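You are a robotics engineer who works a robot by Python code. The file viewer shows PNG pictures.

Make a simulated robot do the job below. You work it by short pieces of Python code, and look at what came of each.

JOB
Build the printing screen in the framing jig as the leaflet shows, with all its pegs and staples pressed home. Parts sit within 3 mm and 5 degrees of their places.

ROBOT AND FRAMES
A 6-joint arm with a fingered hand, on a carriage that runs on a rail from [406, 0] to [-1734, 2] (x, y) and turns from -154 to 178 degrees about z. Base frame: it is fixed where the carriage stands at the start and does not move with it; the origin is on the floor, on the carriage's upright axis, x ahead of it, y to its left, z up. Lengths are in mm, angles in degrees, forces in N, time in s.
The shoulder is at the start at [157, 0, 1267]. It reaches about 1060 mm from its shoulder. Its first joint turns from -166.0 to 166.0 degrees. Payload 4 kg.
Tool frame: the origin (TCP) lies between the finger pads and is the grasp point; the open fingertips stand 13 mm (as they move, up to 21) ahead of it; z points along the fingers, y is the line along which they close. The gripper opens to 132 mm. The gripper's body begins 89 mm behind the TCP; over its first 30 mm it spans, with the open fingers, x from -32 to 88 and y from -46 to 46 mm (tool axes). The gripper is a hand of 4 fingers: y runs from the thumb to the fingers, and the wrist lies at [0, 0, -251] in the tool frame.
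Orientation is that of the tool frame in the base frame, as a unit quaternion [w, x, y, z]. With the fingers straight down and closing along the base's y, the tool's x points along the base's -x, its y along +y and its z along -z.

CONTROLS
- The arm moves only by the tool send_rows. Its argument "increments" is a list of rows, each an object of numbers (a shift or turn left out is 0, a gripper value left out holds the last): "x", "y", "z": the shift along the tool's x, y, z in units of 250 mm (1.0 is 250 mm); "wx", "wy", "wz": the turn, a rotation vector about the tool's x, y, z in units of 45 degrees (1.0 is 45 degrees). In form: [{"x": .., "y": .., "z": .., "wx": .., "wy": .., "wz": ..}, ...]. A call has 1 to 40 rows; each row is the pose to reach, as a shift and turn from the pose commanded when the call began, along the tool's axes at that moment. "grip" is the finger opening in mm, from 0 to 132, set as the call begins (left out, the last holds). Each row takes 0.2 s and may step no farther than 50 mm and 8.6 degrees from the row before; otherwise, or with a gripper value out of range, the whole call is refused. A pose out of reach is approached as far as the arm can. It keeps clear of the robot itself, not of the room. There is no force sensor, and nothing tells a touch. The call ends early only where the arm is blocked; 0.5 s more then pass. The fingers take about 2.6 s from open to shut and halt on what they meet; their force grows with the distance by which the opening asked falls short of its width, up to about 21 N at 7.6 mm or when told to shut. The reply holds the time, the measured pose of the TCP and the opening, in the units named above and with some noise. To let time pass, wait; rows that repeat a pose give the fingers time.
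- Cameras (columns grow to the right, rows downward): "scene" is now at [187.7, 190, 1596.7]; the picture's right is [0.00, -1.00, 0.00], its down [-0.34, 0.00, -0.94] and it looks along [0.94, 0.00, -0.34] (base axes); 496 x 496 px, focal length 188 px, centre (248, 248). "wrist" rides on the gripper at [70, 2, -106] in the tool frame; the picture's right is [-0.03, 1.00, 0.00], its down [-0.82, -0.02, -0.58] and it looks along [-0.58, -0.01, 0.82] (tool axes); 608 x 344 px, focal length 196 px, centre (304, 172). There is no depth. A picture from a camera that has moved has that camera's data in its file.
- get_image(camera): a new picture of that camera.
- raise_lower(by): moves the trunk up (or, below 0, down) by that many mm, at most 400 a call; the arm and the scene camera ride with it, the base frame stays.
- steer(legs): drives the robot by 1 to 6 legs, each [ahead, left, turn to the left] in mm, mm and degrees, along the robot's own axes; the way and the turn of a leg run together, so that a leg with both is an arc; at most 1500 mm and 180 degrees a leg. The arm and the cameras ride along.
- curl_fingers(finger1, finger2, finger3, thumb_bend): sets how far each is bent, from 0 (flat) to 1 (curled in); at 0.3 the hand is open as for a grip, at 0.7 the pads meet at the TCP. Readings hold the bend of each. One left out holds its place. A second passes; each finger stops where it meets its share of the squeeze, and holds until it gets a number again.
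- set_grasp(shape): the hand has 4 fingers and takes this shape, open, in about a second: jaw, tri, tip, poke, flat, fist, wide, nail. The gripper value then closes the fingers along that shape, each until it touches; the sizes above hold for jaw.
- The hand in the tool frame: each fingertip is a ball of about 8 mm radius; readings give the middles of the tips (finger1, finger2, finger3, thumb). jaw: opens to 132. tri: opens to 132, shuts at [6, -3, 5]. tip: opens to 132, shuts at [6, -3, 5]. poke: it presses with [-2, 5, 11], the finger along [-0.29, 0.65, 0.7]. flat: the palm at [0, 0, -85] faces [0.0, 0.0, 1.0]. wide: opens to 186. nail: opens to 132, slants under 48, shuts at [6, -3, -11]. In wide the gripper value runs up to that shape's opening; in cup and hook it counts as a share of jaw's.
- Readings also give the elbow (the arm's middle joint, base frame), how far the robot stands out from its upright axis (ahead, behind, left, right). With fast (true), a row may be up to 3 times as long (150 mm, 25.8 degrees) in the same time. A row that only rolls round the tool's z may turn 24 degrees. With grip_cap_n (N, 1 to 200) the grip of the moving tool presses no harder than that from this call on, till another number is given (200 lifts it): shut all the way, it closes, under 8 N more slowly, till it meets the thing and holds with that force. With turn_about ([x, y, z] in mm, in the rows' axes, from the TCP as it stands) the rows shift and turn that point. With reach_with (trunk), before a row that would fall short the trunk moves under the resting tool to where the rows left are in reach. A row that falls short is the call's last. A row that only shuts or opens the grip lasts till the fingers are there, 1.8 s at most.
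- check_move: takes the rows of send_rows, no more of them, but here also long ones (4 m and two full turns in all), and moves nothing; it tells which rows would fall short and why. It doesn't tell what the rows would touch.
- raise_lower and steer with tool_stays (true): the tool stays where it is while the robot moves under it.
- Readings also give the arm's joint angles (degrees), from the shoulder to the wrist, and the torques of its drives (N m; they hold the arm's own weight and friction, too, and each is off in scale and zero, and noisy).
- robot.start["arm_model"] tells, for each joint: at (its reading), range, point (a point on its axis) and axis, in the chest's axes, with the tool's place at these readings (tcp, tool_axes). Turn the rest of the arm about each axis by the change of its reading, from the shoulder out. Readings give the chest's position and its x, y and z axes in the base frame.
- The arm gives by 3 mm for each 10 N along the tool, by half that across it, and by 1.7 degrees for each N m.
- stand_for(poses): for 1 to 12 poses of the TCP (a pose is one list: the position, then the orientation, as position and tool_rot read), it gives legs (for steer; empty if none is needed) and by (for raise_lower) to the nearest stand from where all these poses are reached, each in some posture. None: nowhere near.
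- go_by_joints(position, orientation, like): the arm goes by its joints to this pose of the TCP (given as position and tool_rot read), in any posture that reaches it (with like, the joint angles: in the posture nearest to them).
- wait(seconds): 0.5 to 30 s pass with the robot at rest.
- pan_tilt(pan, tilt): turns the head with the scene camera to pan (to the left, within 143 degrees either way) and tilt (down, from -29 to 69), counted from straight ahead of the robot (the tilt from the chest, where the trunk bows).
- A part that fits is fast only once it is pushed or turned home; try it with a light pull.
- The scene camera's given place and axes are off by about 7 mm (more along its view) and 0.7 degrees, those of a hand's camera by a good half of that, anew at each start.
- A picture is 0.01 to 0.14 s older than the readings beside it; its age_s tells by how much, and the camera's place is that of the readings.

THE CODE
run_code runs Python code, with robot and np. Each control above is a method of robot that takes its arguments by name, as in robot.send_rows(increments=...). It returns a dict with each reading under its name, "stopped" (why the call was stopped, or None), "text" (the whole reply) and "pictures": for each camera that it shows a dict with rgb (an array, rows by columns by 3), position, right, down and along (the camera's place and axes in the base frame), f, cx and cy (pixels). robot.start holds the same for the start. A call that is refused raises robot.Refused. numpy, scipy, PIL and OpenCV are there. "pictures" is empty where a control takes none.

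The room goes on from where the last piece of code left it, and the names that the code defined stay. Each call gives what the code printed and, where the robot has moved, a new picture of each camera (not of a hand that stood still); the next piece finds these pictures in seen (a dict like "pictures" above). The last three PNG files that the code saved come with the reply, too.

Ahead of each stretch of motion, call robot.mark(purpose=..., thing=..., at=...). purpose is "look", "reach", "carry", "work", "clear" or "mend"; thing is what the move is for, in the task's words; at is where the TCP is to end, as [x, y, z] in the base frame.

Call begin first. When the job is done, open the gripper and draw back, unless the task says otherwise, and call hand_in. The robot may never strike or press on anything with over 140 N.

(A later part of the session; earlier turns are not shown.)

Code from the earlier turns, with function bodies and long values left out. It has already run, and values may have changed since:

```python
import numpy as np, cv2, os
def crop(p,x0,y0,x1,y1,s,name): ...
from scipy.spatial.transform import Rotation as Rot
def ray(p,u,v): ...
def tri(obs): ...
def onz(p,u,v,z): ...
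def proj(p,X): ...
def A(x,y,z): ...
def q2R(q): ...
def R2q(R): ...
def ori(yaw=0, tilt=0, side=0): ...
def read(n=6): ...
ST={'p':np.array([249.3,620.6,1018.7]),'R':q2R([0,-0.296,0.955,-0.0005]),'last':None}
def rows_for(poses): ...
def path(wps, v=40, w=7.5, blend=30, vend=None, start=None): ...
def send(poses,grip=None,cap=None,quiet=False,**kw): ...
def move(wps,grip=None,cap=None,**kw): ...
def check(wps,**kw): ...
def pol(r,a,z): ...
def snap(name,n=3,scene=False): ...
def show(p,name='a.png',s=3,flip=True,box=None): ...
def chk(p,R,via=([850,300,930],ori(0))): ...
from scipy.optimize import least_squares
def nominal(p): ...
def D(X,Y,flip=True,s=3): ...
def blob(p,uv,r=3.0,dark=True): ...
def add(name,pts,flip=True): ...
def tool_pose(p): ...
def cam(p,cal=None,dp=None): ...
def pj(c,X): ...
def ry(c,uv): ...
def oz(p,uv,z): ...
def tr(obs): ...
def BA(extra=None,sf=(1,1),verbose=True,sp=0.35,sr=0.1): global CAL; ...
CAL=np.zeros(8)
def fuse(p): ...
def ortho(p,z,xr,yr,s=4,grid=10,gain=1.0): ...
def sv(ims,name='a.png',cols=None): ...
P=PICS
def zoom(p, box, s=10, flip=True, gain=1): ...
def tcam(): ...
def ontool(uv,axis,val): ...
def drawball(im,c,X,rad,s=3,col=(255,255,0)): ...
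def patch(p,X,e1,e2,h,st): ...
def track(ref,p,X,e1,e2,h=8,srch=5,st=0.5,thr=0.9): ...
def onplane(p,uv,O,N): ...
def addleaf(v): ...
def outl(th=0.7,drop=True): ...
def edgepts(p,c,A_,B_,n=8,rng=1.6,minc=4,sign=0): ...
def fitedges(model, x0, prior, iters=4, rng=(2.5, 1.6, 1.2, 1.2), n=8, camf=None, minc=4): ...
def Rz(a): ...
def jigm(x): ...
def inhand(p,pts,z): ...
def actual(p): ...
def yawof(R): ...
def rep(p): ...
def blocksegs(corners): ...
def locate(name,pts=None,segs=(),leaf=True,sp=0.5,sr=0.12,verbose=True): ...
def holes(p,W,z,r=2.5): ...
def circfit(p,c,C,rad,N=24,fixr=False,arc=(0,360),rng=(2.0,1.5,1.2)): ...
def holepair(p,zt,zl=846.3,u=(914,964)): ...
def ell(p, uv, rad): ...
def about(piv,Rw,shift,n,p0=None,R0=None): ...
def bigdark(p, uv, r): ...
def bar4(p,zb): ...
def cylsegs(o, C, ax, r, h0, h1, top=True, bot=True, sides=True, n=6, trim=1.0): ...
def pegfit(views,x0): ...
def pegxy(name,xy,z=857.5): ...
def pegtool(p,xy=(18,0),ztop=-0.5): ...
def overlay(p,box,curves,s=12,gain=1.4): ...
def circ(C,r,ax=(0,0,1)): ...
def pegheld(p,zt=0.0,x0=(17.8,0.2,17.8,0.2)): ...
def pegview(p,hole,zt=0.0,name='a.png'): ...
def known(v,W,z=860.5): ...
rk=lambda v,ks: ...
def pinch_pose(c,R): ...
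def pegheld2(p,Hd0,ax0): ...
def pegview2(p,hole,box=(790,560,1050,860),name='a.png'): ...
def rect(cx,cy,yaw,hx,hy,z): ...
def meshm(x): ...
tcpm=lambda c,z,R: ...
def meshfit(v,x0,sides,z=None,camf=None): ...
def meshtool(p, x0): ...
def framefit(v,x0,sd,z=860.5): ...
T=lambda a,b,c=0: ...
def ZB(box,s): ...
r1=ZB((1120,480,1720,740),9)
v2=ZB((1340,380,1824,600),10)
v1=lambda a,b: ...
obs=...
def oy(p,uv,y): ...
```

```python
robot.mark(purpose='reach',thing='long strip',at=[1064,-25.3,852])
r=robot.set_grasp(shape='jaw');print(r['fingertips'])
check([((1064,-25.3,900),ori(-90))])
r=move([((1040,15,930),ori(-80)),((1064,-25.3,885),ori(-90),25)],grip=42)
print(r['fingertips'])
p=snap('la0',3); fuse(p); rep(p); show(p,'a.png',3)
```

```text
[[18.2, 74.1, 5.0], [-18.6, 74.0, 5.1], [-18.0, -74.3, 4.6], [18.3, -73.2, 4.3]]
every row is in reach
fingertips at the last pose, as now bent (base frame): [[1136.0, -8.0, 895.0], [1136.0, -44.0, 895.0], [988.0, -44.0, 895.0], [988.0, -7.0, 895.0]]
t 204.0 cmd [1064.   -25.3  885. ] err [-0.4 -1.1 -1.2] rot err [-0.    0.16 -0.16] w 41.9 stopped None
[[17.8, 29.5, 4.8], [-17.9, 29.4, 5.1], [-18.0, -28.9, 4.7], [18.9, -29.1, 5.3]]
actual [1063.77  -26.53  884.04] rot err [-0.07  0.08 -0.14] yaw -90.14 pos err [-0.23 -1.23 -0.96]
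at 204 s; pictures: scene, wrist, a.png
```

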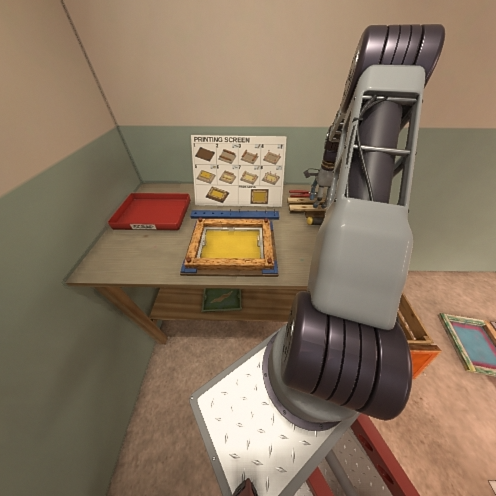

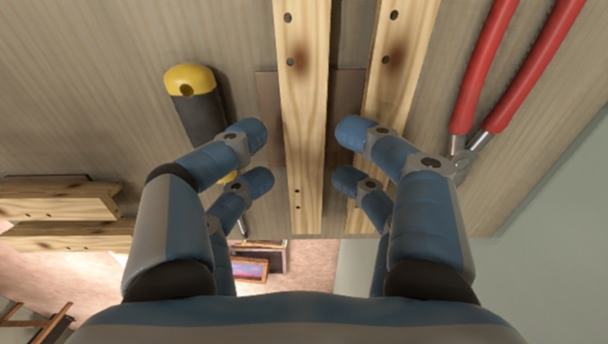

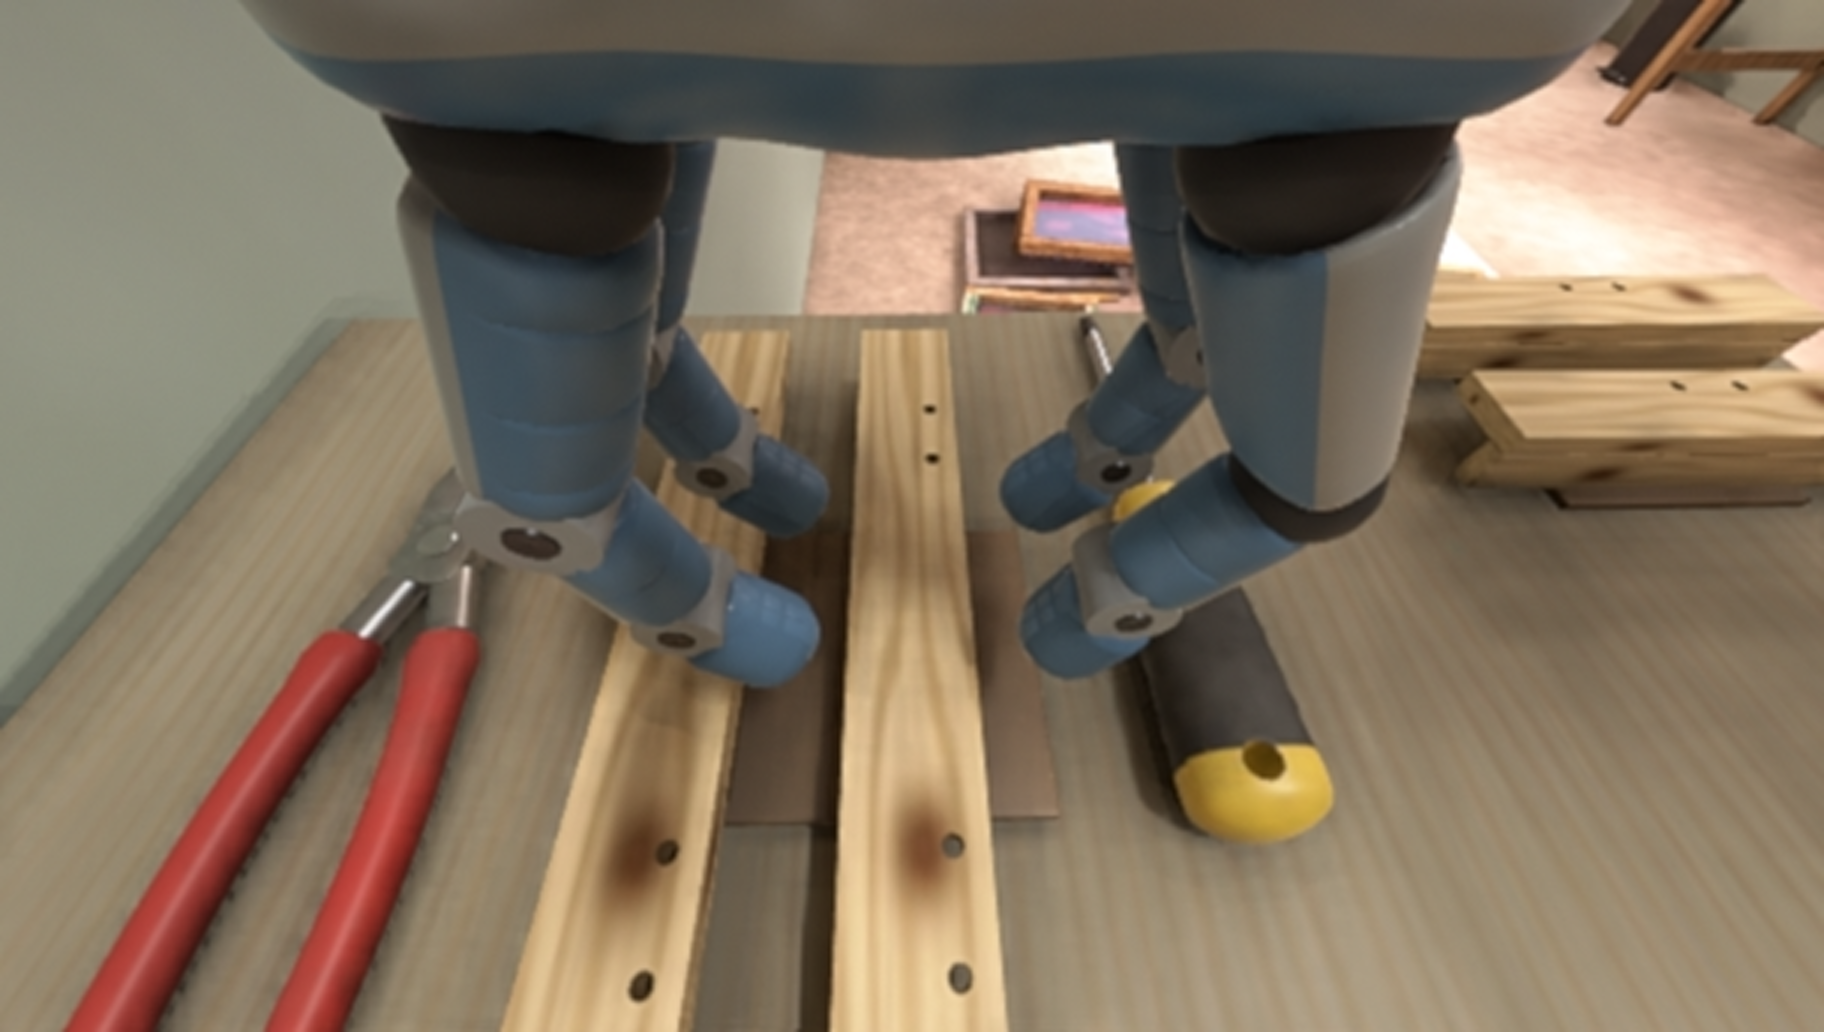

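```python
for z in (850,851,852):
    print(z,np.array([oz(p,D(*u),z)[:2] for u in [(960,976),(953,846),(932,458),(929,409),(641,985),(666,852)]]).round(1).tolist())
sv([ortho(p,851,(1030,1150),(-160,70),6,10)],'a.png',1)
```

```text
850 [[1057.0, 50.1], [1057.0, 28.3], [1057.0, -80.5], [1057.2, -102.7], [1117.5, 50.2], [1117.6, 28.2]]
851 [[1057.1, 50.1], [1057.1, 28.5], [1057.1, -79.7], [1057.2, -101.6], [1117.1, 50.2], [1117.3, 28.3]]
852 [[1057.1, 50.0], [1057.1, 28.6], [1057.2, -78.8], [1057.3, -100.6], [1116.8, 50.1], [1116.9, 28.4]]
at 204 s; pictures: a.png
```

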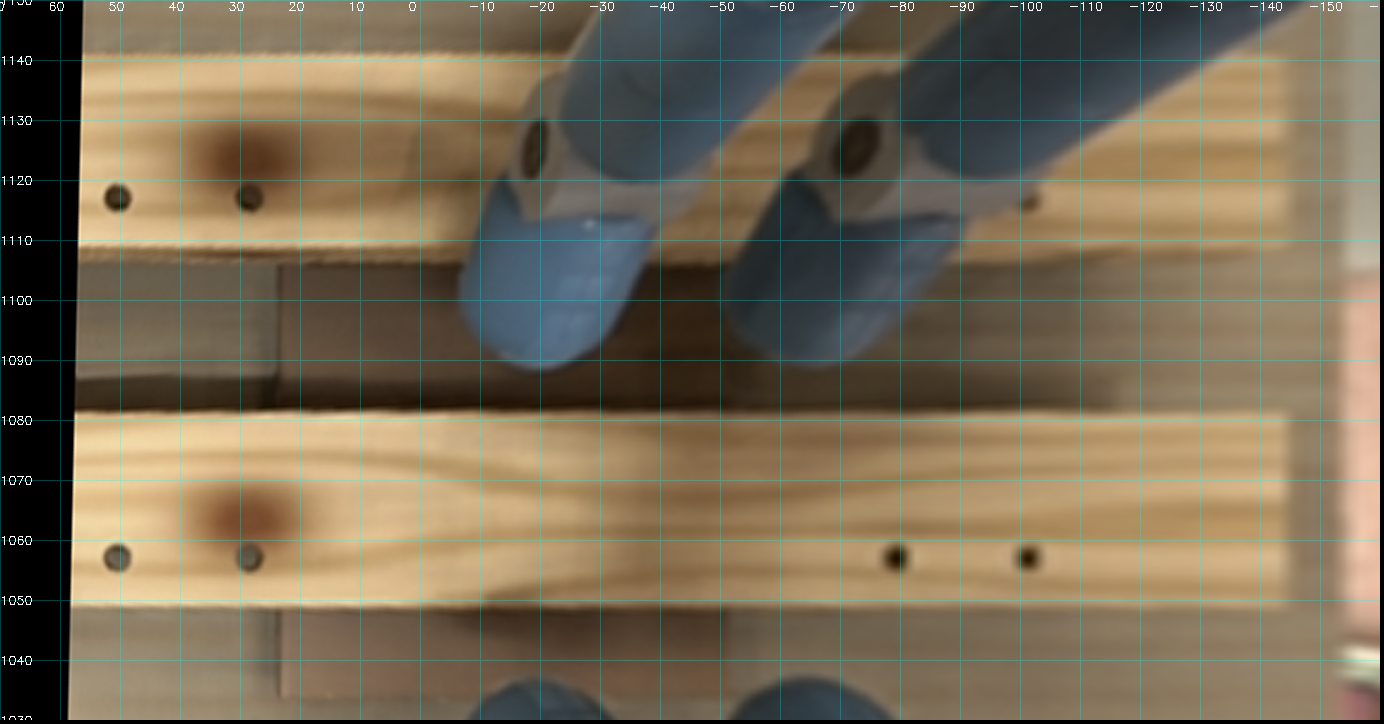

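```python
r=move([((1064.7,-25.0,852.3),ori(-90),12)])
p=snap('la1',2); fuse(p); rep(p)
print(np.array([oz(p,D(*u),851)[:2] for u in [(960,976)]]))
show(p,'a.png',3)
```

```text
t 205.5 cmd [1064.7  -25.   852.3] err [-1.5 -1.6 -1.5] rot err [-0.08  0.08 -0.16] w 41.9 stopped None
actual [1063.71  -26.56  851.74] rot err [-0.15  0.04 -0.12] yaw -90.12 pos err [-0.99 -1.56 -0.56]
[[1059.11822208   48.63018961]]
at 205 s; pictures: scene, wrist, a.png
```

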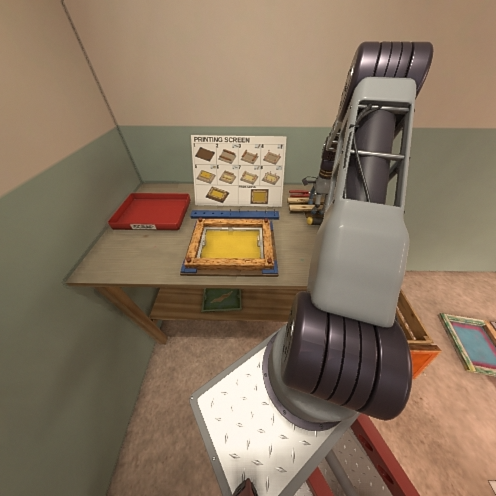

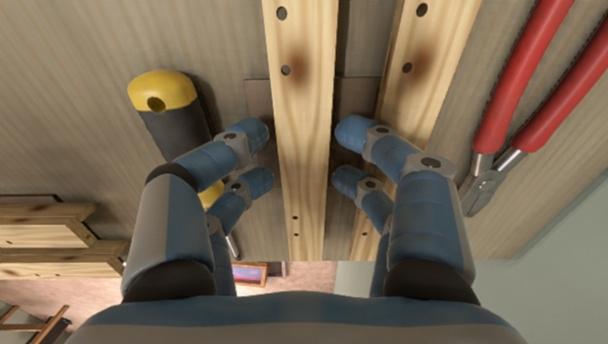

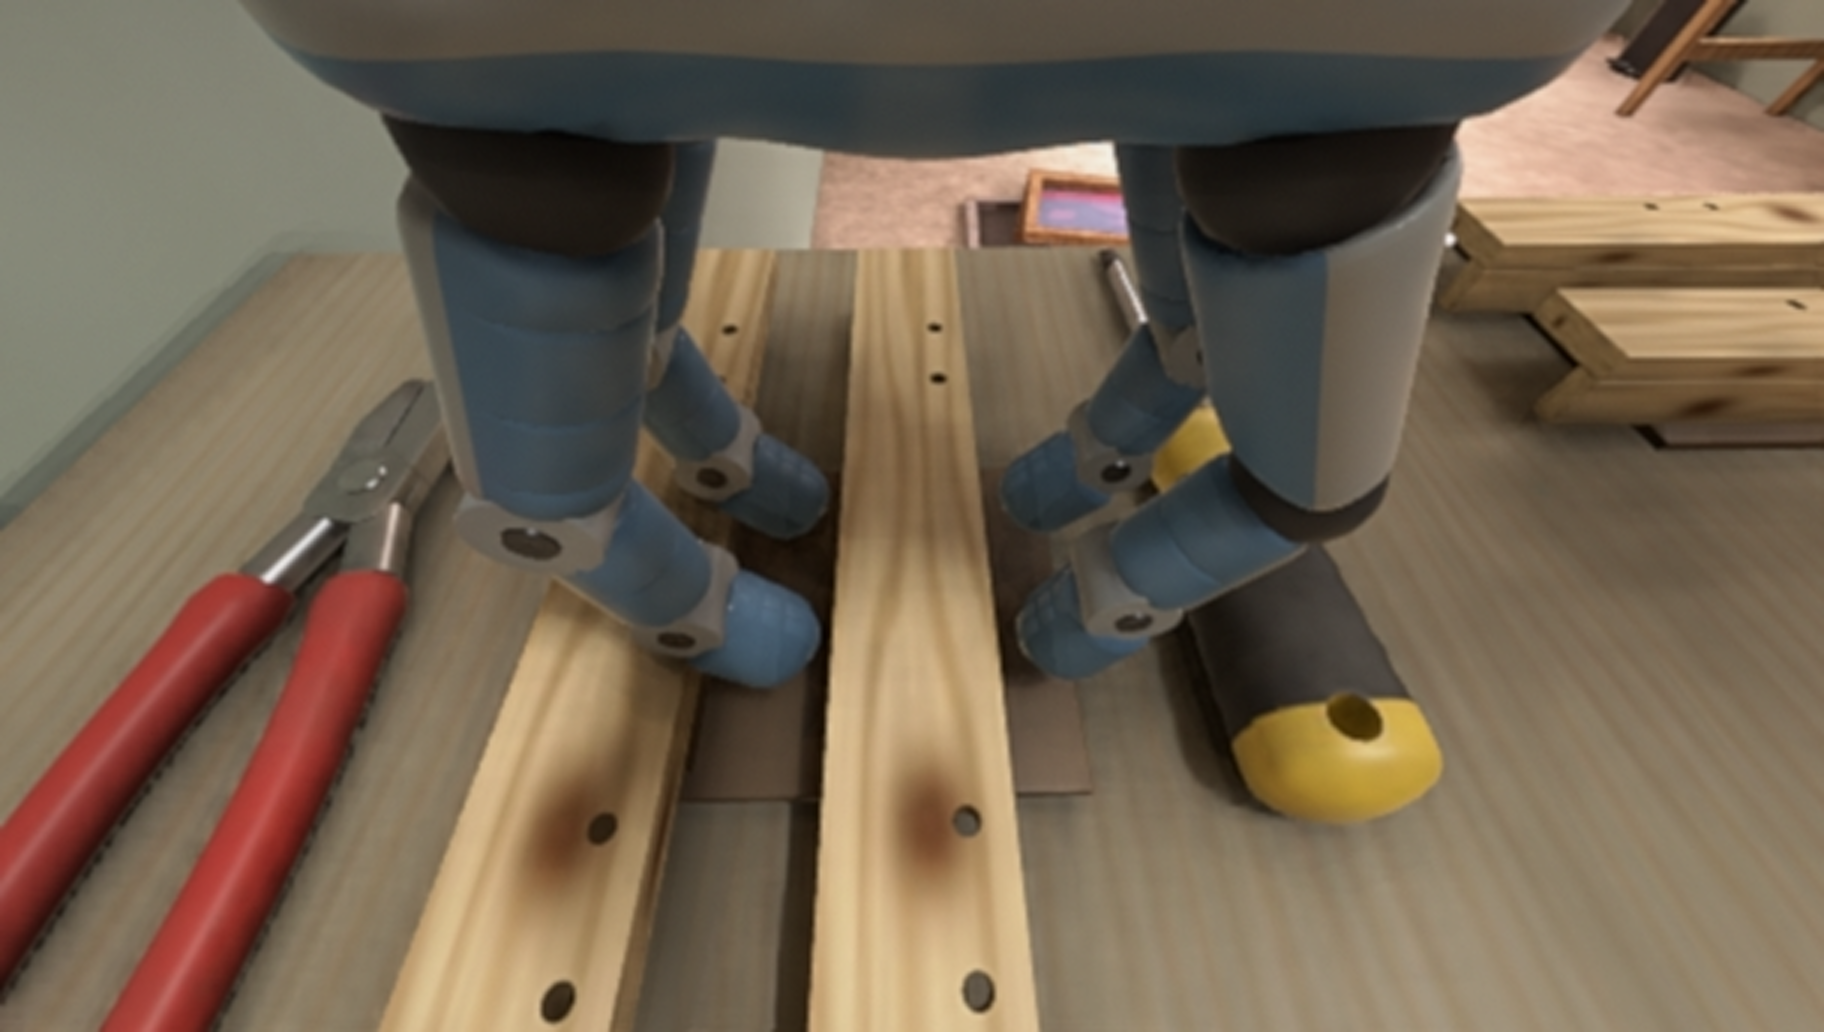

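```python
r=send([(ST['p'],ST['R'])],grip=0,cap=20);print(r['fingertips'])
p=snap('la2',2); fuse(p); rep(p)
robot.mark(purpose='carry',thing='long strip',at=[739,344.7,873])
r=move([((1064.7,-25,885),None,10)]);print(r['fingertips'])
p=snap('la3',3); fuse(p); rep(p); show(p,'a.png',3)
def striptool(p,x0,hs=(76,54,-54,-76),sg=1,L=119,edges=((-70,70),),verbose=True,camf=None):
    # strip pose in tool frame. local: a along tool x (toward camera +), b along tool y, top z. holes at b=sg*(-8)
    c=tcam();P['_']=p
    def TT(x):
        Rr=Rot.from_euler('zyx',x[3:6],degrees=True);return lambda a,b,z=0:Rr.apply([a,b,z])+x[:3]
    x=np.array(x0,float)
    for it in range(3):
        T=TT(x);H=[]
        for a in hs:
            X=T(a,-8*sg);uv=pj(c,X);d=(X-c[0])@c[1][:,2]
            if 4<uv[1]<340: H.append((a,np.array(blob(p,uv,2.4*196/d+1.0))))
        S=[(a,b,s) for a,b in edges for s in (-16,16)]
        E=[edgepts(p,c,T(a,s),T(b,s),12,2.5 if it==0 else 1.3) for a,b,s in S]
        def res(y,sp=False):
            T=TT(y);o=[(pj(c,T(a,-8*sg))-uv)/0.2 for a,uv in H]
            for (a,b,s),e in zip(S,E): o.append(np.array([(pj(c,T(a*(1-f)+b*f,s+np.sign(s)*y[6]))-m)@nn/0.4 for f,m,nn in e]))
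            if sp: return [np.round(np.median(k)*0.4,2) if len(k)>2 else (k*0.2).round(2) for k in o]
            return np.concatenate(o+[(y-np.array(x0))/np.array([5,5,1.0,3,2,1.0,0.3])])
        x=least_squares(res,x,loss='soft_l1').x
    if verbose: print(x.round(2),res(x,True))
    return x
x=striptool(P['la1'],[0.8,1.4,0.9,0,0,0,0],edges=((-110,75),))
x=striptool(P['la2'],[0.8,0.5,0.9,0,0,0,0],edges=((-110,-35),(35,75)))
SA=striptool(P['la3'],x,edges=((-110,-35),(35,75)))
```

```text
t 206.8 cmd [1064.7  -25.   852.3] err [-1.4 -1.6 -1.6] rot err [-0.08  0.08 -0.16] w 28.7 stopped None
[[17.5, 19.9, 5.3], [-18.0, 20.7, 5.3], [-17.7, -20.7, 4.9], [18.9, -21.2, 3.8]]
actual [1063.79  -26.51  851.69] rot err [-0.16  0.03 -0.11] yaw -90.11 pos err [-0.91 -1.51 -0.61]
t 208.1 cmd [1064.7  -25.   885. ] err [-2.4 -0.2 -0.1] rot err [-0.08 -0.08 -0.16] w 28.8 stopped None
[[17.5, 19.9, 5.3], [-18.0, 20.7, 5.3], [-17.7, -20.7, 4.9], [18.9, -21.2, 3.8]]
actual [1063.3   -25.23  885.5 ] rot err [-0.08 -0.06 -0.08] yaw -90.08 pos err [-1.4  -0.23  0.5 ]
[ 0.97  0.79 -0.41  0.03  0.63 -0.21  0.1 ] [array([0.22, 0.03]), array([-0.13, -0.07]), array([0.11, 0.15]), array([ 0.05, -0.11]), np.float64(-0.03), np.float64(-0.12)]
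[ 0.92 -0.14 -1.45 -0.3   0.53 -0.53  0.02] [array([0.25, 0.11]), array([ 0.06, -0.6 ]), array([0.08, 0.17]), array([ 0.06, -0.04]), np.float64(0.07), np.float64(-0.09), np.float64(-0.13), np.float64(0.02)]
[ 1.51 -0.18 -2.25 -0.29  0.73 -1.28 -0.15] [array([2.36, 0.1 ]), array([ 0.33, -2.75]), array([0.01, 0.16]), array([-0.04, -0.01]), np.float64(0.07), np.float64(-0.09), np.float64(-0.16), np.float64(-0.03)]
at 208 s; pictures: scene, wrist, a.png
```

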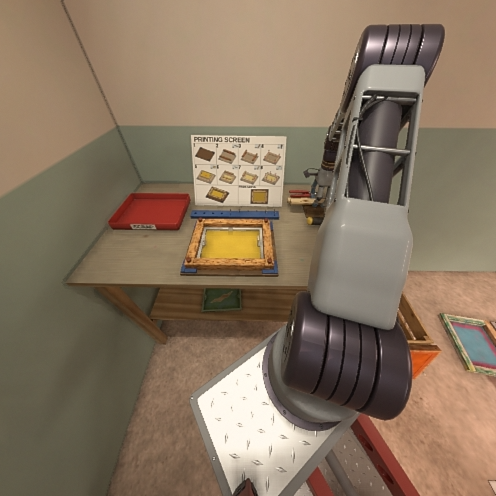

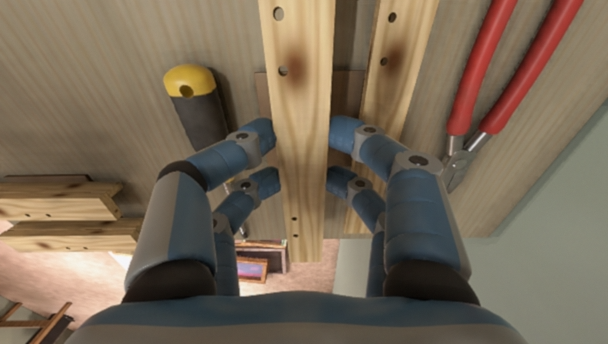

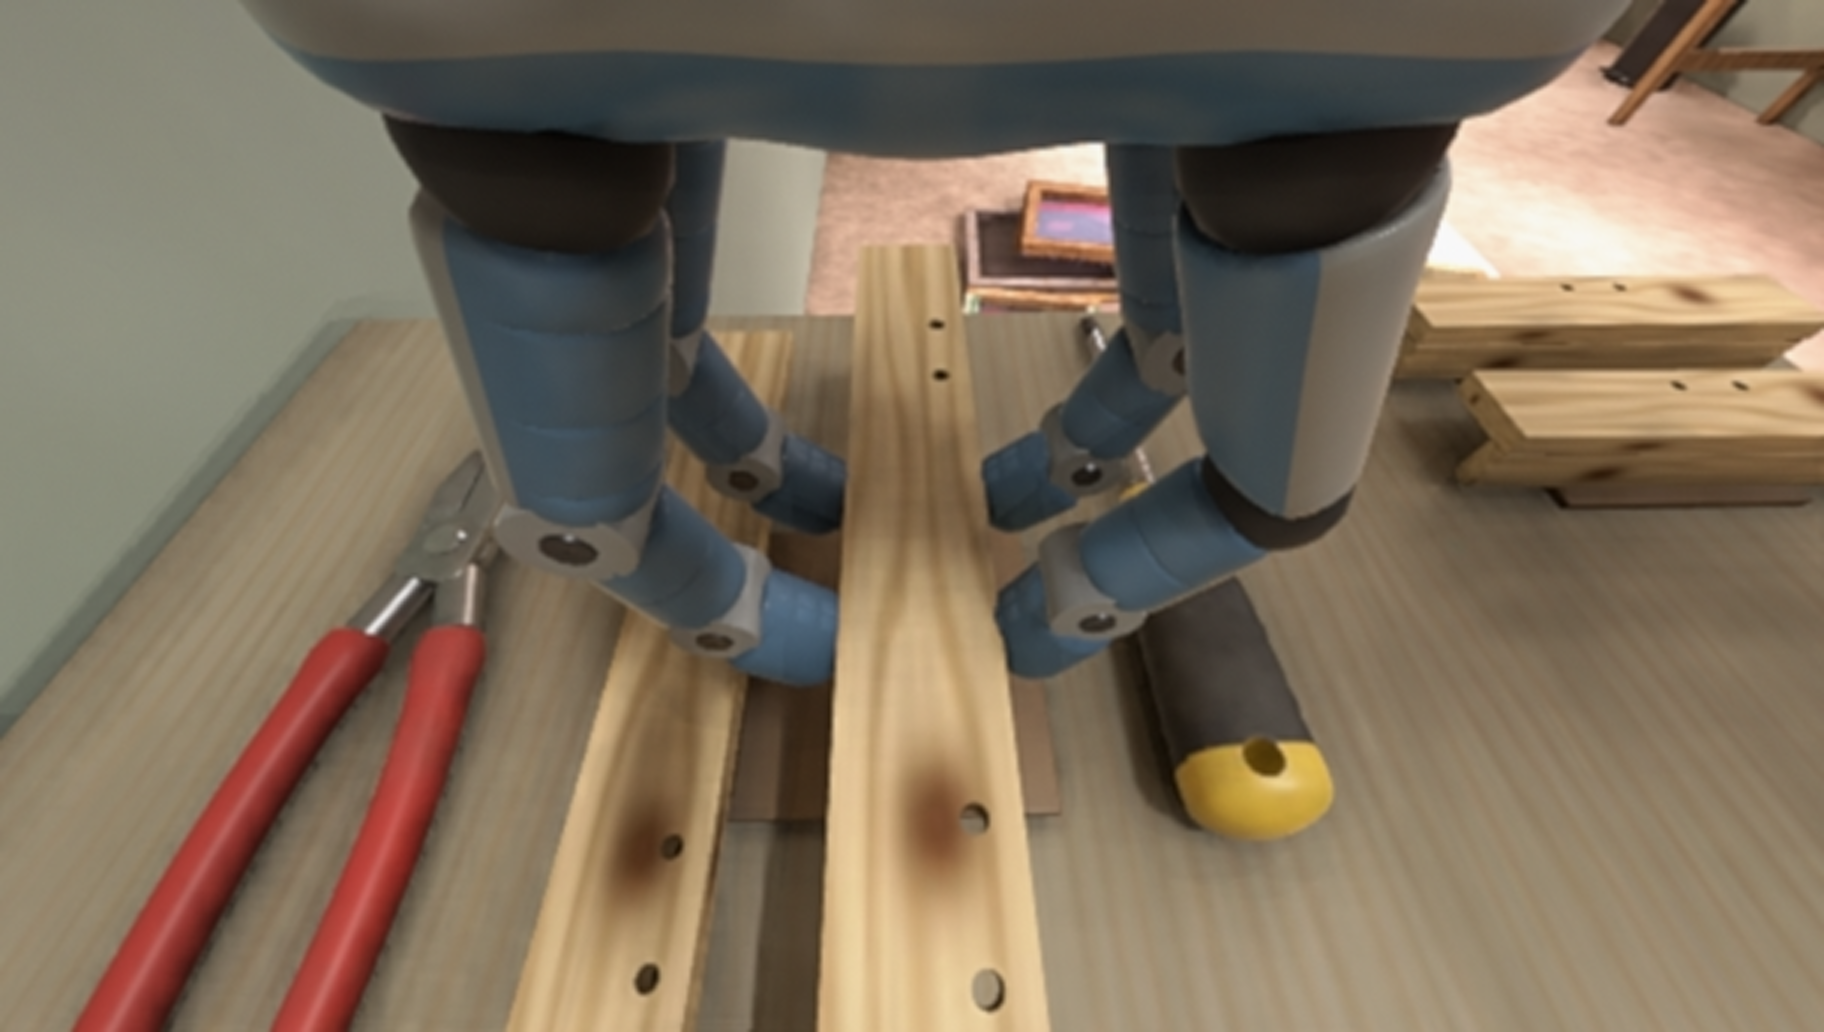

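```python
def ringpts(p,c,T,a,b,rad,rng=1.5,N=16):
    out=[]
    for an in np.radians(np.arange(N)*360/N):
        f=lambda an:T(a+rad*np.cos(an),b+rad*np.sin(an))
        e=edgepts(p,c,f(an-0.05),f(an+0.05),1,rng)
        if e: out.append((an,e[0][1],e[0][2]))
    return out
def stripfit(p,x0,c,hs=(76,54,-54,-76),sg=1,L=119,edges=((-110,-35),(35,75)),ends=(-1,),prior=(5,5,1.5,3,2,1.0,0.3,0.3),base=None,verbose=True,ringmin=40):
    # strip pose: x[:3], yaw,pitch,roll, edge bias, hole radius bias; local a along, b across (holes at b=-8*sg), z=0 top
    def TT(x):
        Rr=Rot.from_euler('zyx',x[3:6],degrees=True)
        if base is not None: Rr=base*Rr
        return lambda a,b,z=0:Rr.apply([a,b,z])+x[:3]
    x=np.array(list(x0)+[0]*(8-len(x0)),float);x0=x.copy();x0[6:]=0
    for it in range(4):
        T=TT(x);H=[];RG=[]
        for a in hs:
            X=T(a,-8*sg);uv=pj(c,X);d=(X-c[0])@c[1][:,2]
            if not(4<uv[1]<340 and 4<uv[0]<604): continue
            if 2.3*196/d>3.2: RG.append((a,ringpts(p,c,T,a,-8*sg,2.3,2.0 if it==0 else 1.2)))
            else: H.append((a,np.array(blob(p,uv,2.4*196/d+1.0))))
        S=[(lambda T,y,a=a,b=b,s=s:(T(a,s*(16+y[6])),T(b,s*(16+y[6])))) for a,b in edges for s in (-1,1)]+[(lambda T,y,s=s:(T(s*(L+y[6]),-12),T(s*(L+y[6]),12))) for s in ends]
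        E=[edgepts(p,c,*s(T,x),10,2.5 if it==0 else 1.3) for s in S]
        def res(y,sp=False):
            T=TT(y);o=[(pj(c,T(a,-8*sg))-uv)/0.2 for a,uv in H]
            for a,e in RG: o.append(np.array([(pj(c,T(a+(2.3+y[7])*np.cos(an),-8*sg+(2.3+y[7])*np.sin(an)))-m)@nn/0.4 for an,m,nn in e]))
            for s,e in zip(S,E):
                A_,B_=s(T,y);o.append(np.array([(pj(c,A_*(1-f)+B_*f)-m)@nn/0.4 for f,m,nn in e]))
            if sp: return [(len(k),round(float(np.median(abs(k))*0.4),2)) if len(k)>2 else (k*0.2).round(2).tolist() for k in o]
            return np.concatenate(o+[(y-x0)/np.array(prior)])
        x=least_squares(res,x,loss='soft_l1').x
    if verbose: print(x.round(2),res(x,True))
    return x
np.set_printoptions(suppress=True)
for k,x0 in(('la1',[0.8,0.8,0,0,0.5,0]),('la2',[0.9,-0.1,-1.4,-0.3,0.5,0]),('la3',[0.9,-0.1,-1.4,-0.3,0.5,0])):
    SA=stripfit(P[k],x0,tcam())
for k in('la0','la1'):
    x=stripfit(P[k],[1065.1,-25.7,850.8,0,0,0],cam(P[k]),base=ori(-90))
```

```text
[ 0.97  0.78  0.18 -0.    0.2   0.11  0.14  0.02] [[0.14, 0.02], [0.08, -0.09], (16, 0.07), (16, 0.06), (10, 0.1), (10, 0.1), (10, 0.1), (10, 0.1), (10, 0.18)]
[ 0.83 -0.14 -0.79 -0.32  0.21 -0.13  0.13  0.03] [[0.11, -0.05], [0.08, -0.15], (16, 0.09), (16, 0.14), (10, 0.1), (10, 0.1), (10, 0.01), (10, 0.1), (10, 0.05)]
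[ 0.83 -0.15 -0.6  -0.31  0.09  0.17  0.13  0.08] [[0.11, -0.08], [0.04, -0.1], (16, 0.1), (15, 0.12), (10, 0.24), (9, 0.11), (10, 0.05), (10, 0.15), (10, 0.12)]
[1065.    -25.58  851.09    0.02    0.18   -0.57    0.16   -0.02] [[0.12, 0.07], [0.09, -0.0], (16, 0.06), (16, 0.07), (10, 0.1), (10, 0.1), (10, 0.1), (10, 0.1), (10, 0.0)]
[1064.49  -25.59  851.55    0.11    0.04    0.15    0.15    0.03] [[0.13, 0.02], [0.07, -0.08], (16, 0.08), (16, 0.06), (10, 0.11), (10, 0.11), (10, 0.1), (10, 0.1), (10, 0.15)]
at 208 s; pictures: none, as the robot has not moved
```

```python
r=move([((1040,5,930),ori(-90),25),((741,343.8,930),ori(-90.3)),((741,343.8,894),None,12)])
p=snap('la4',3); fuse(p); rep(p); show(p,'a.png',3)
SA=stripfit(p,SA,tcam())
```

```text
t 212.2 cmd [741.  343.8 894. ] err [-0.1 -0.7 -0.6] rot err [ 0.    0.   -0.35] w 28.8 stopped None
actual [740.98 343.67 893.56] rot err [ 0.03 -0.04 -0.27] yaw -90.57 pos err [-0.02 -0.13 -0.44]
[ 1.03 -0.09 -0.7  -0.29  0.04  0.44  0.17 -0.06] [[0.05, -0.02], [0.04, 0.02], (16, 0.06), (16, 0.07), (9, 0.1), (10, 0.1), (10, 0.1), (10, 0.05), (10, 0.1)]
at 212 s; pictures: scene, wrist, a.png
```

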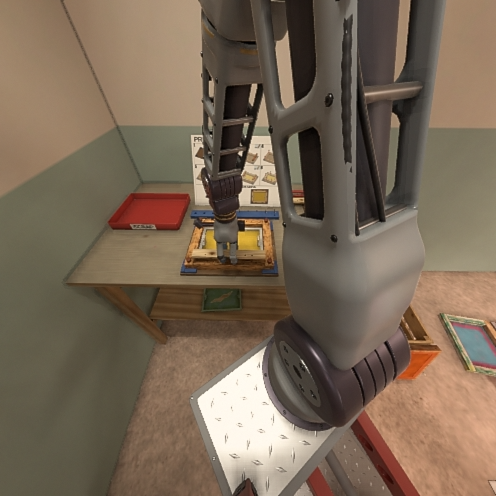

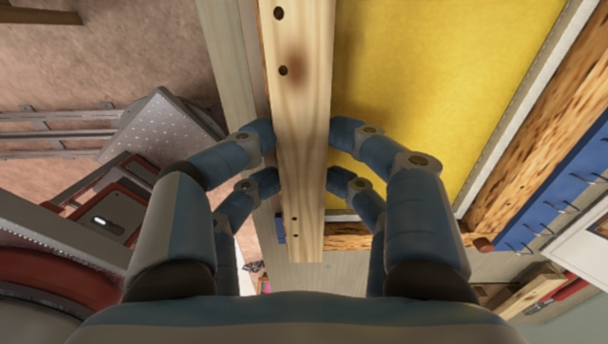

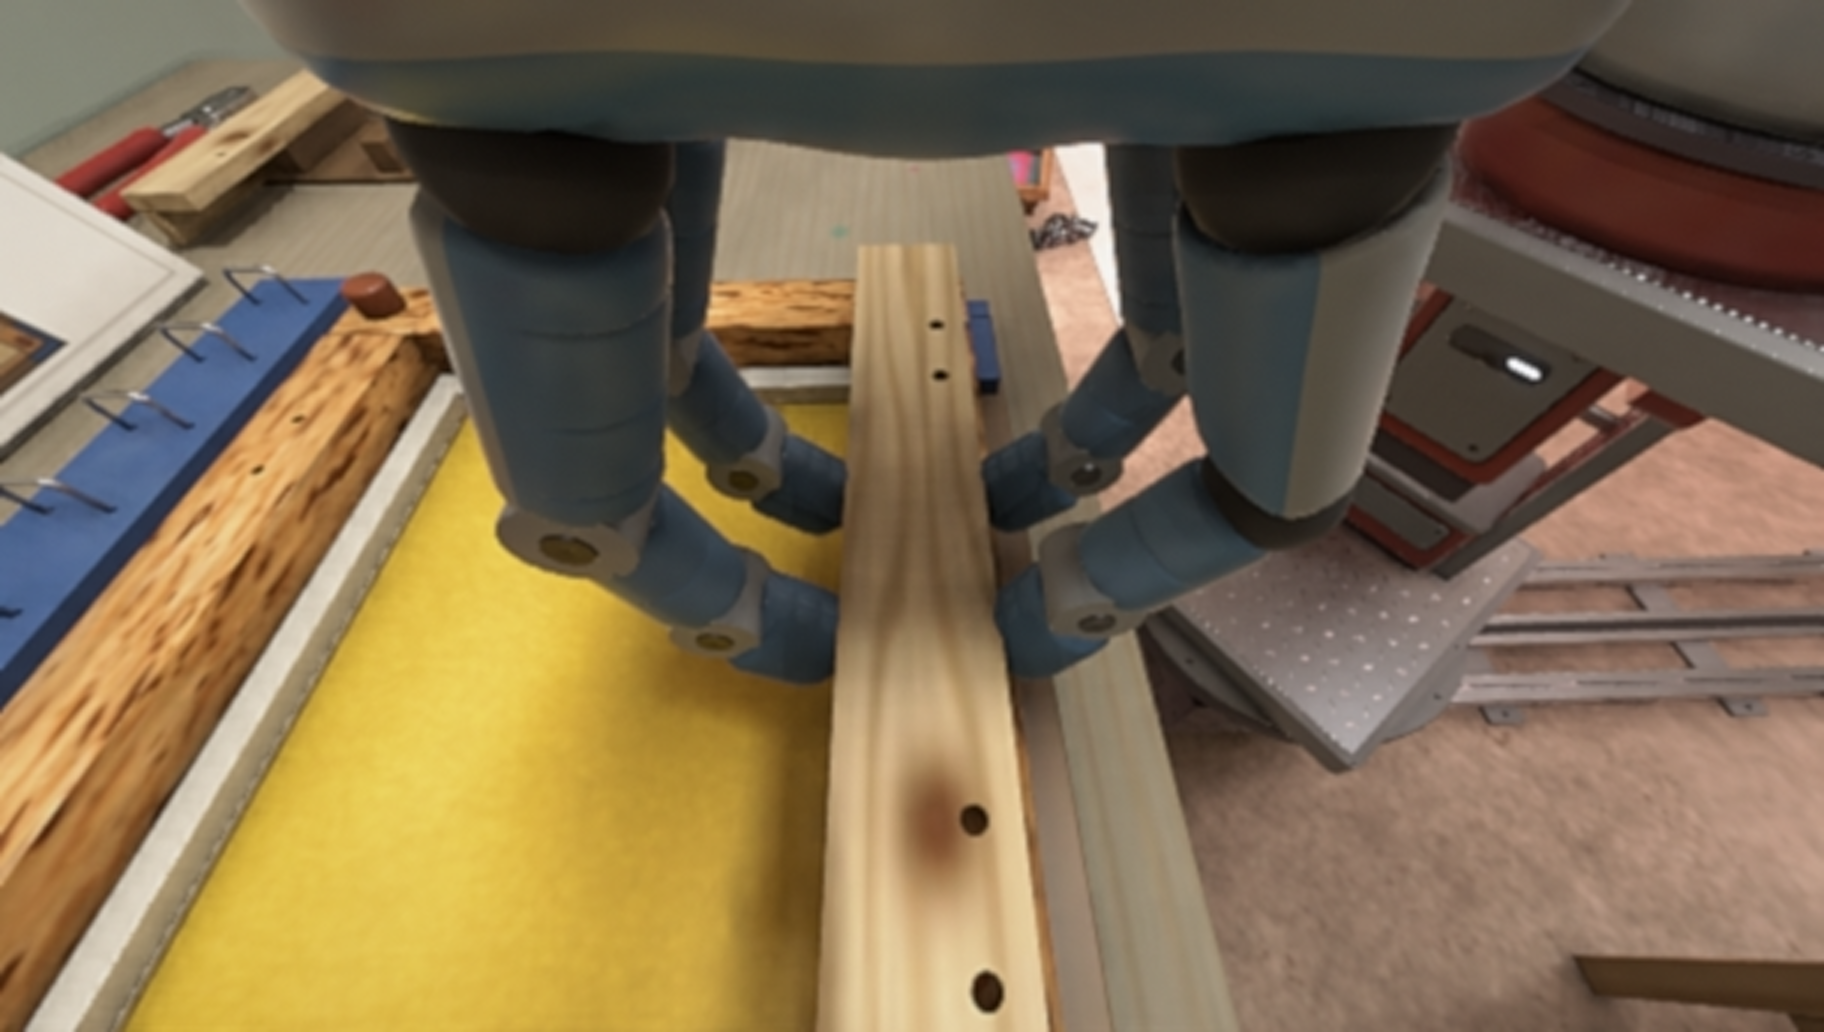

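```python
C0=np.array([836.5,344.6]);ZB_=860.5
FH={f'{n}{i}':(sx*105,y) for n,sx in(('F',1),('N',-1)) for i,y in enumerate((-76,-54,54,76))}
FH.update({f'{n}{i}':(x,sy*135) for n,sy in(('L',1),('R',-1)) for i,x in enumerate((-11,11))})
def W(a,b,z=ZB_): return np.array([C0[0]+a,C0[1]+b,z])
def seg(kind,s,a,b):
    # kind: 'o' frame outer top edge, 'mo' mesh rim outer top, 'mi' mesh rim inner top, 'my' cloth boundary
    hx,hy,z,o={'o':(120,150,ZB_,(0,0)),'mo':(89.3,119.26,842,MO),'mi':(79.16,109.12,842,MO),'my':(79.16,109.12,832.7,MO)}[kind]
    sg=1 if s in'FL' else -1
    return (W(sg*hx+o[0],a+o[1],z),W(sg*hx+o[0],b+o[1],z)) if s in'FN' else (W(a+o[0],sg*hy+o[1],z),W(b+o[0],sg*hy+o[1],z))
MO=(0.2,0.1)
def segres(p,segs,rng=2.0):
    c=cam(p)
    for k in segs:
        A_,B_=seg(*k);e=edgepts(p,c,A_,B_,8,rng);ax=0 if k[1] in'FN' else 1
        print(k,len(e),np.round([oz(p,m,A_[2])[ax]-A_[ax] for f,m,nn in e],1))
segs=[('o','R',-70,-35),('o','N',20,75),('o','F',-110,0),('mo','F',-100,50),('mi','F',-100,50),('mo','R',-72,-35),('mi','R',-72,-40)]
segres(p,segs)
print(np.array([oz(p,blob(p,D(*u),2.2),ZB_) for u in[(298,419),(258,469)]])-[W(105,-76),W(105,-54)])
box=(0,240,1100,1030)
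sv([overlay(p,box,[(cam(p),seg(*k),(0,255,0)) for k in segs],s=5,gain=1.1)],'a.png')
```

```text
('o', 'R', -70, -35) 7 [-2.8  1.9 -1.5 -3.2 -2.3  2.7 -1.5]
('o', 'N', 20, 75) 5 [-0.3  0.2  0.1  0.1  0.1]
('o', 'F', -110, 0) 0 []
('mo', 'F', -100, 50) 8 [2.  1.6 1.4 1.2 1.3 1.2 0.9 1. ]
('mi', 'F', -100, 50) 8 [1.4 1.2 1.1 1.1 1.  1.  0.7 0.8]
('mo', 'R', -72, -35) 8 [-0.5 -0.7 -0.5 -0.5 -0.7 -0.7 -0.5 -0.9]
('mi', 'R', -72, -40) 8 [-0.2 -0.2 -0.2  0.2  0.3  0.9  0.5  0.5]
[[ 2.81648812 -0.62200283  0.        ]
 [ 3.03247297 -0.79923997  0.        ]]
at 212 s; pictures: a.png
```

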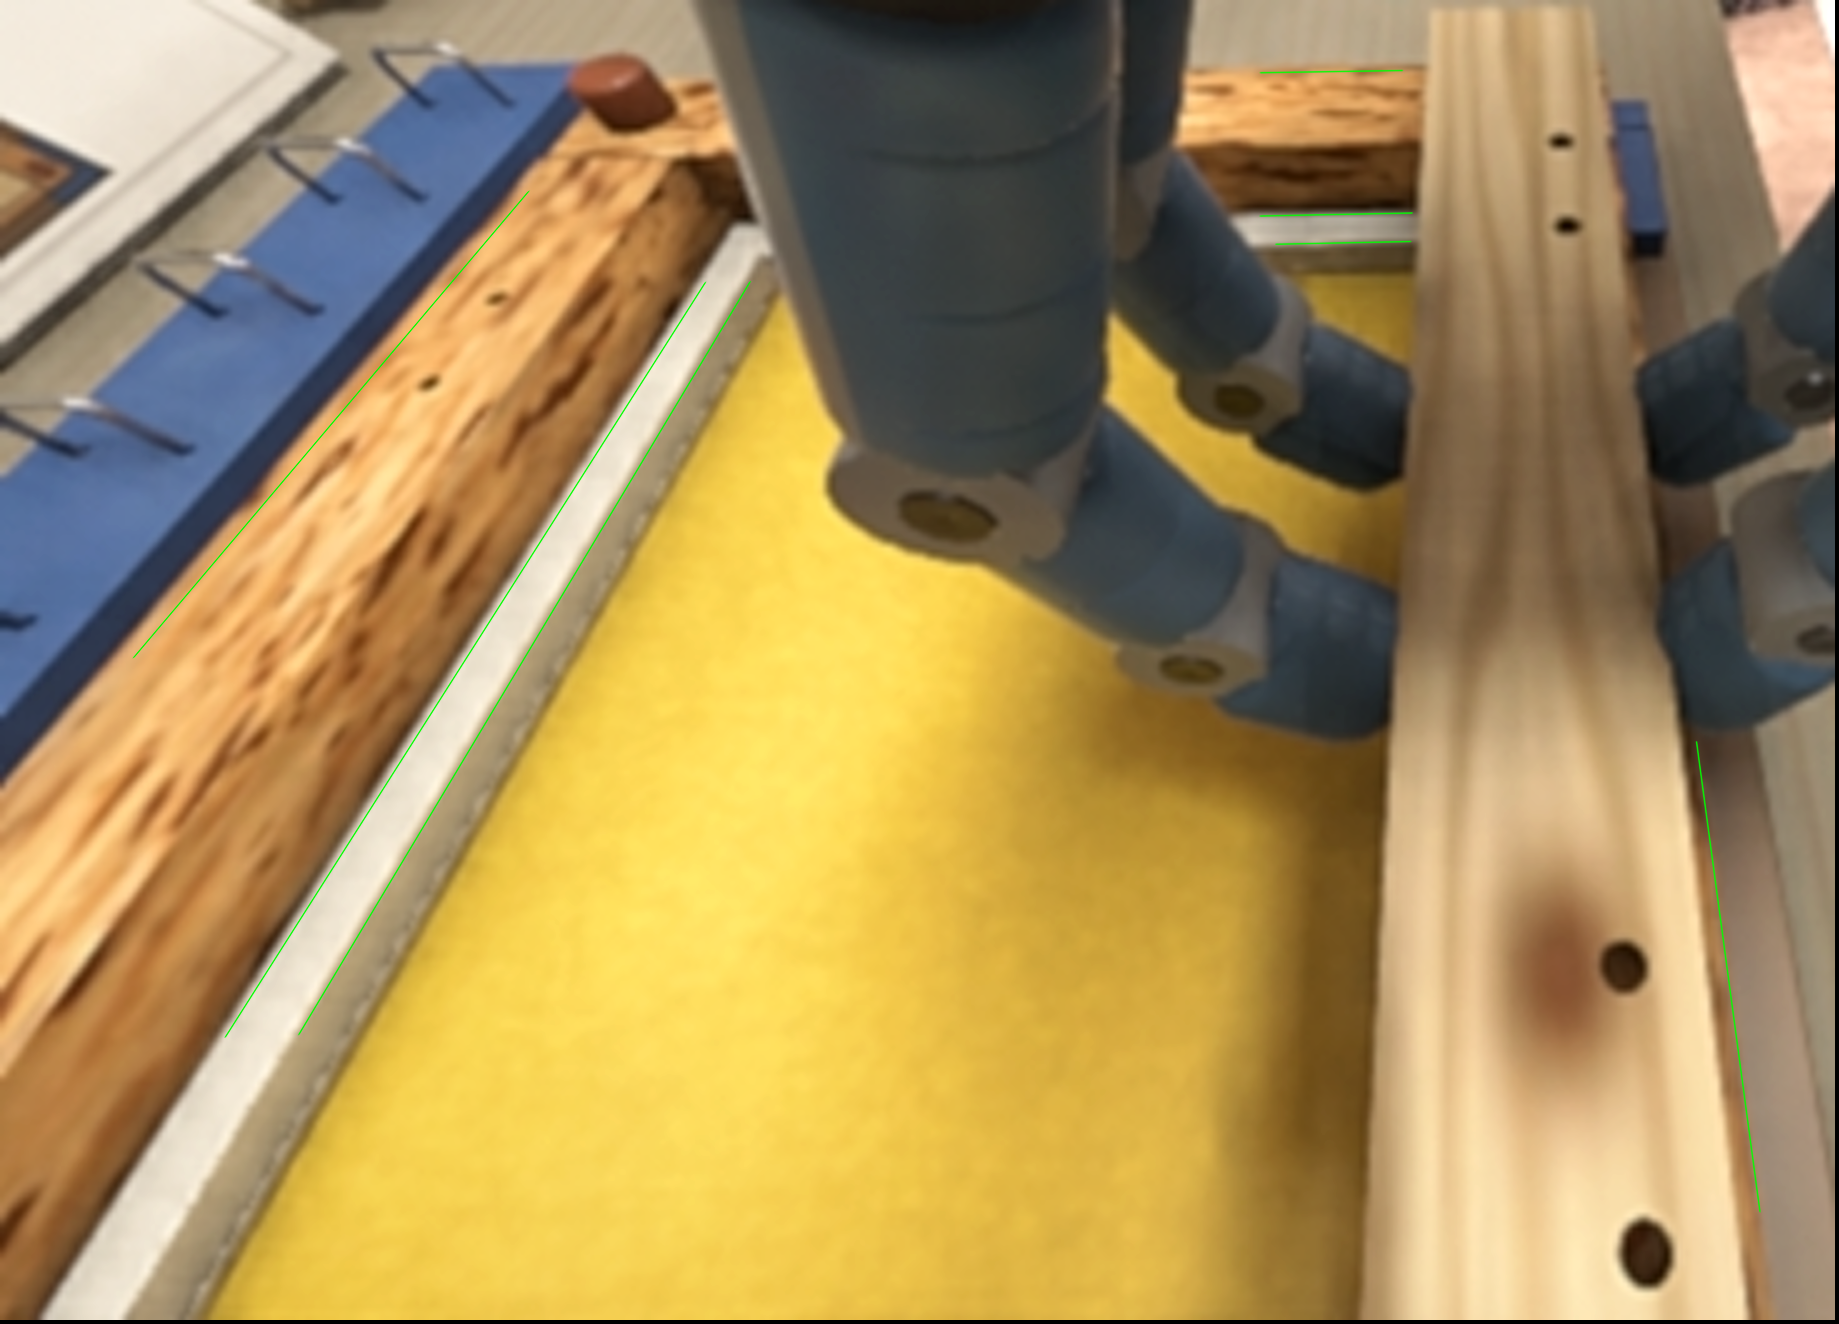

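```python
def holeobs(p,X,c=None,rad=1.9):
    c=c or cam(p);d=(X-c[0])@c[1][:,2]
    if d<30: return None
    uv=pj(c,X)
    if not(7<uv[0]<601 and 7<uv[1]<337): return None
    r=max(1.9,rad*196/d+0.7)
    try: b=np.array(blob(p,uv,r))
    except Exception: return None
    if not np.isfinite(b).all() or np.linalg.norm(b-uv)>2.2 or not(6<b[0]<602 and 6<b[1]<338): return None
    im=p['rgb'].astype(float);an=np.radians(np.arange(12)*30)
    ring=im[np.clip((b[1]+(r+1.5)*np.sin(an)).astype(int),0,343),np.clip((b[0]+(r+1.5)*np.cos(an)).astype(int),0,607)]
    if (ring[:,0]-ring[:,2]>45).mean()<0.9: return None
    ce=im[int(b[1])-1:int(b[1])+2,int(b[0])-1:int(b[0])+2,0].min()
    if ce>0.5*np.median(ring[:,0]): return None
    return b
FR=np.array([836.5,344.6,0,862.])
def FW(a,b,dz=0,F=None):
    F=FR if F is None else F;return Rz(F[2]).apply([a,b,0])+[F[0],F[1],F[3]+dz]
views=[k for k in P if k[0] in 'tuvw' and k!='_']+['m_in','m_dn','m_dn2','m_done','la4']
O=[]
for v in views:
    q=P[v];c=cam(q,dp=np.zeros(6))
    o=[(k,holeobs(q,FW(*ab),c)) for k,ab in FH.items()];o=[(k,b) for k,b in o if b is not None]
    if len(o)>=2: O.append((v,o))
print([(v,len(o)) for v,o in O])
def resb(x,sp=False):
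    F=x[:4];out=[];cal=CAL+x[6:14];sx,sy=x[4:6]
    for i,(v,o) in enumerate(O):
        dp=x[14+6*i:20+6*i];c=cam(P[v],cal=cal,dp=dp)
        out.append(np.concatenate([(pj(c,FW(FH[k][0]+(np.sign(FH[k][0])*sx if k[0] in'FN' else 0),FH[k][1]+(np.sign(FH[k][1])*sy if k[0] in 'LR' else 0),F=F))-b)/0.2 for k,b in o]))
        if not sp: out.append(dp/np.array([.4]*3+[.06]*3))
    if sp: return out
    return np.concatenate(out+[x[4:6]/0.5,x[6:14]/np.array([.5,.5,.5,.15,.15,.15,.2,.2])])
s=least_squares(resb,np.r_[FR,np.zeros(10+6*len(O))],loss='soft_l1')
print(s.x[:6].round(2),'dcal',s.x[6:14].round(2),'CAL',CAL.round(2))
for i,((v,o),r_) in enumerate(zip(O,resb(s.x,True))): print(v,round(float(yawof(P[v]['tR']))),s.x[14+6*i:20+6*i].round(2),'rms px',(np.sqrt((r_**2).mean())*0.2).round(2))
```

```text
code14:20: RuntimeWarning: invalid value encountered in scalar divide
  u,v=(k*xx).sum()/k.sum(),(k*yy).sum()/k.sum()
[('t0', 4), ('t1', 2), ('t4', 5), ('t5', 5), ('t6', 4), ('t7', 2), ('t8', 5), ('t9', 6), ('t10', 2), ('u0', 2), ('u1', 2), ('u3', 5), ('u5', 4), ('u6', 3), ('v2', 2), ('v5', 2), ('v6', 2), ('v7', 2), ('v8', 2), ('w4', 5), ('w5', 3), ('w6', 5), ('m_in', 3), ('m_dn', 4), ('m_dn2', 3), ('m_done', 4)]
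[836.63 344.11   0.07 861.16   0.42  -0.44] dcal [ 0.03 -0.84  0.06 -0.03  0.12 -0.07  0.08  0.03] CAL [ 0.76  0.32 -2.44 -0.18  0.3  -0.35  0.07 -0.01]
t0 -160 [-0.18 -0.   -0.27 -0.   -0.02 -0.05] rms px 0.21
t1 -179 [ 0.23 -0.45  0.28 -0.01 -0.01  0.01] rms px 0.04
t4 -180 [-0.12  0.43  0.16 -0.03 -0.02 -0.01] rms px 0.14
t5 -180 [ 0.07  0.27 -0.4  -0.   -0.02  0.02] rms px 0.16
t6 -180 [ 0.37  0.39 -0.14  0.01 -0.   -0.02] rms px 0.16
t7 -180 [-0.23 -0.05  0.1  -0.    0.   -0.01] rms px 0.02
t8 -180 [ 0.07  0.24 -0.43  0.03 -0.01  0.03] rms px 0.08
t9 180 [ 0.12 -0.26  0.33  0.06 -0.01 -0.02] rms px 0.25
t10 180 [-0.36 -1.1   0.3  -0.    0.01  0.01] rms px 0.27
u0 -90 [-0.02  0.33 -0.08  0.   -0.01 -0.02] rms px 0.12
u1 0 [-0.48 -0.15 -0.   -0.    0.   -0.  ] rms px 0.02
u3 0 [ 0.5   0.35  0.11 -0.01 -0.01  0.01] rms px 0.07
u5 0 [ 0.15  0.57 -0.14 -0.02 -0.   -0.  ] rms px 0.09
u6 0 [ 0.41  0.04  0.88  0.   -0.01 -0.  ] rms px 0.06
v2 0 [-0.07 -1.11 -0.49 -0.01 -0.01  0.02] rms px 0.1
v5 -45 [ 0.06 -0.38  0.08  0.   -0.   -0.  ] rms px 0.03
v6 -15 [-0.09  0.01 -0.03 -0.    0.    0.01] rms px 0.05
v7 -15 [ 0.24 -1.26 -0.17 -0.01 -0.   -0.  ] rms px 0.06
v8 -15 [-0.02 -0.43 -0.16 -0.01 -0.    0.  ] rms px 0.03
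w4 0 [ 0.15  0.9   0.03  0.01 -0.01 -0.02] rms px 0.04
w5 0 [-0.23 -0.36  0.48 -0.01 -0.01 -0.01] rms px 0.07
w6 0 [ 0.24 -0.11  0.37  0.   -0.01  0.01] rms px 0.08
m_in 0 [-0.2   0.86 -1.15  0.09  0.    0.  ] rms px 0.14
m_dn 0 [-0.3   0.04 -0.32  0.04 -0.01  0.  ] rms px 0.13
m_dn2 0 [-0.43 -0.26  0.11 -0.03 -0.01  0.02] rms px 0.08
m_done 0 [ 0.07  0.63  0.22  0.02 -0.    0.04] rms px 0.1
at 212 s; pictures: none, as the robot has not moved
```

```python
FR=s.x[:4].copy();SX,SY=s.x[4:6];CAL_old=CAL.copy();CAL=CAL+s.x[6:14]
FH={k:(a+(np.sign(a)*SX if k[0] in 'FN' else 0),b+(np.sign(b)*SY if k[0] in 'LR' else 0)) for k,(a,b) in FH.items()}
p=P['la4'];p['dp']=np.zeros(6)
SA=stripfit(p,SA,tcam())
t,R=actual(p);print('strip centre',t+R.apply(SA[:3]),'yaw',yawof(R)-SA[3]+90)
cv=[(cam(p),circ(FW(*FH[k]),1.8),(0,255,0)) for k in('N2','N3')]
p8=snap('la4b',8);p8['tp'],p8['tR']=p['tp'],p['tR']
sv([zoom(p8,(940,940,1040,1030),24,gain=2.5),overlay(p8,(940,940,1040,1030),cv,s=24,gain=2.5),zoom(p8,(925,775,1025,865),24,gain=2.5),overlay(p8,(925,775,1025,865),cv,s=24,gain=2.5)],'a.png',2)
```

```text
[ 0.95 -0.68 -0.58 -0.41  0.02  0.5   0.17 -0.06] [[0.05, -0.02], [0.04, 0.02], (16, 0.06), (16, 0.07), (9, 0.1), (10, 0.15), (10, 0.1), (10, 0.05), (10, 0.1)]
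strip centre [740.31525307 344.62492758 894.13713676] yaw -0.16008252317840288
at 212 s; pictures: a.png
```

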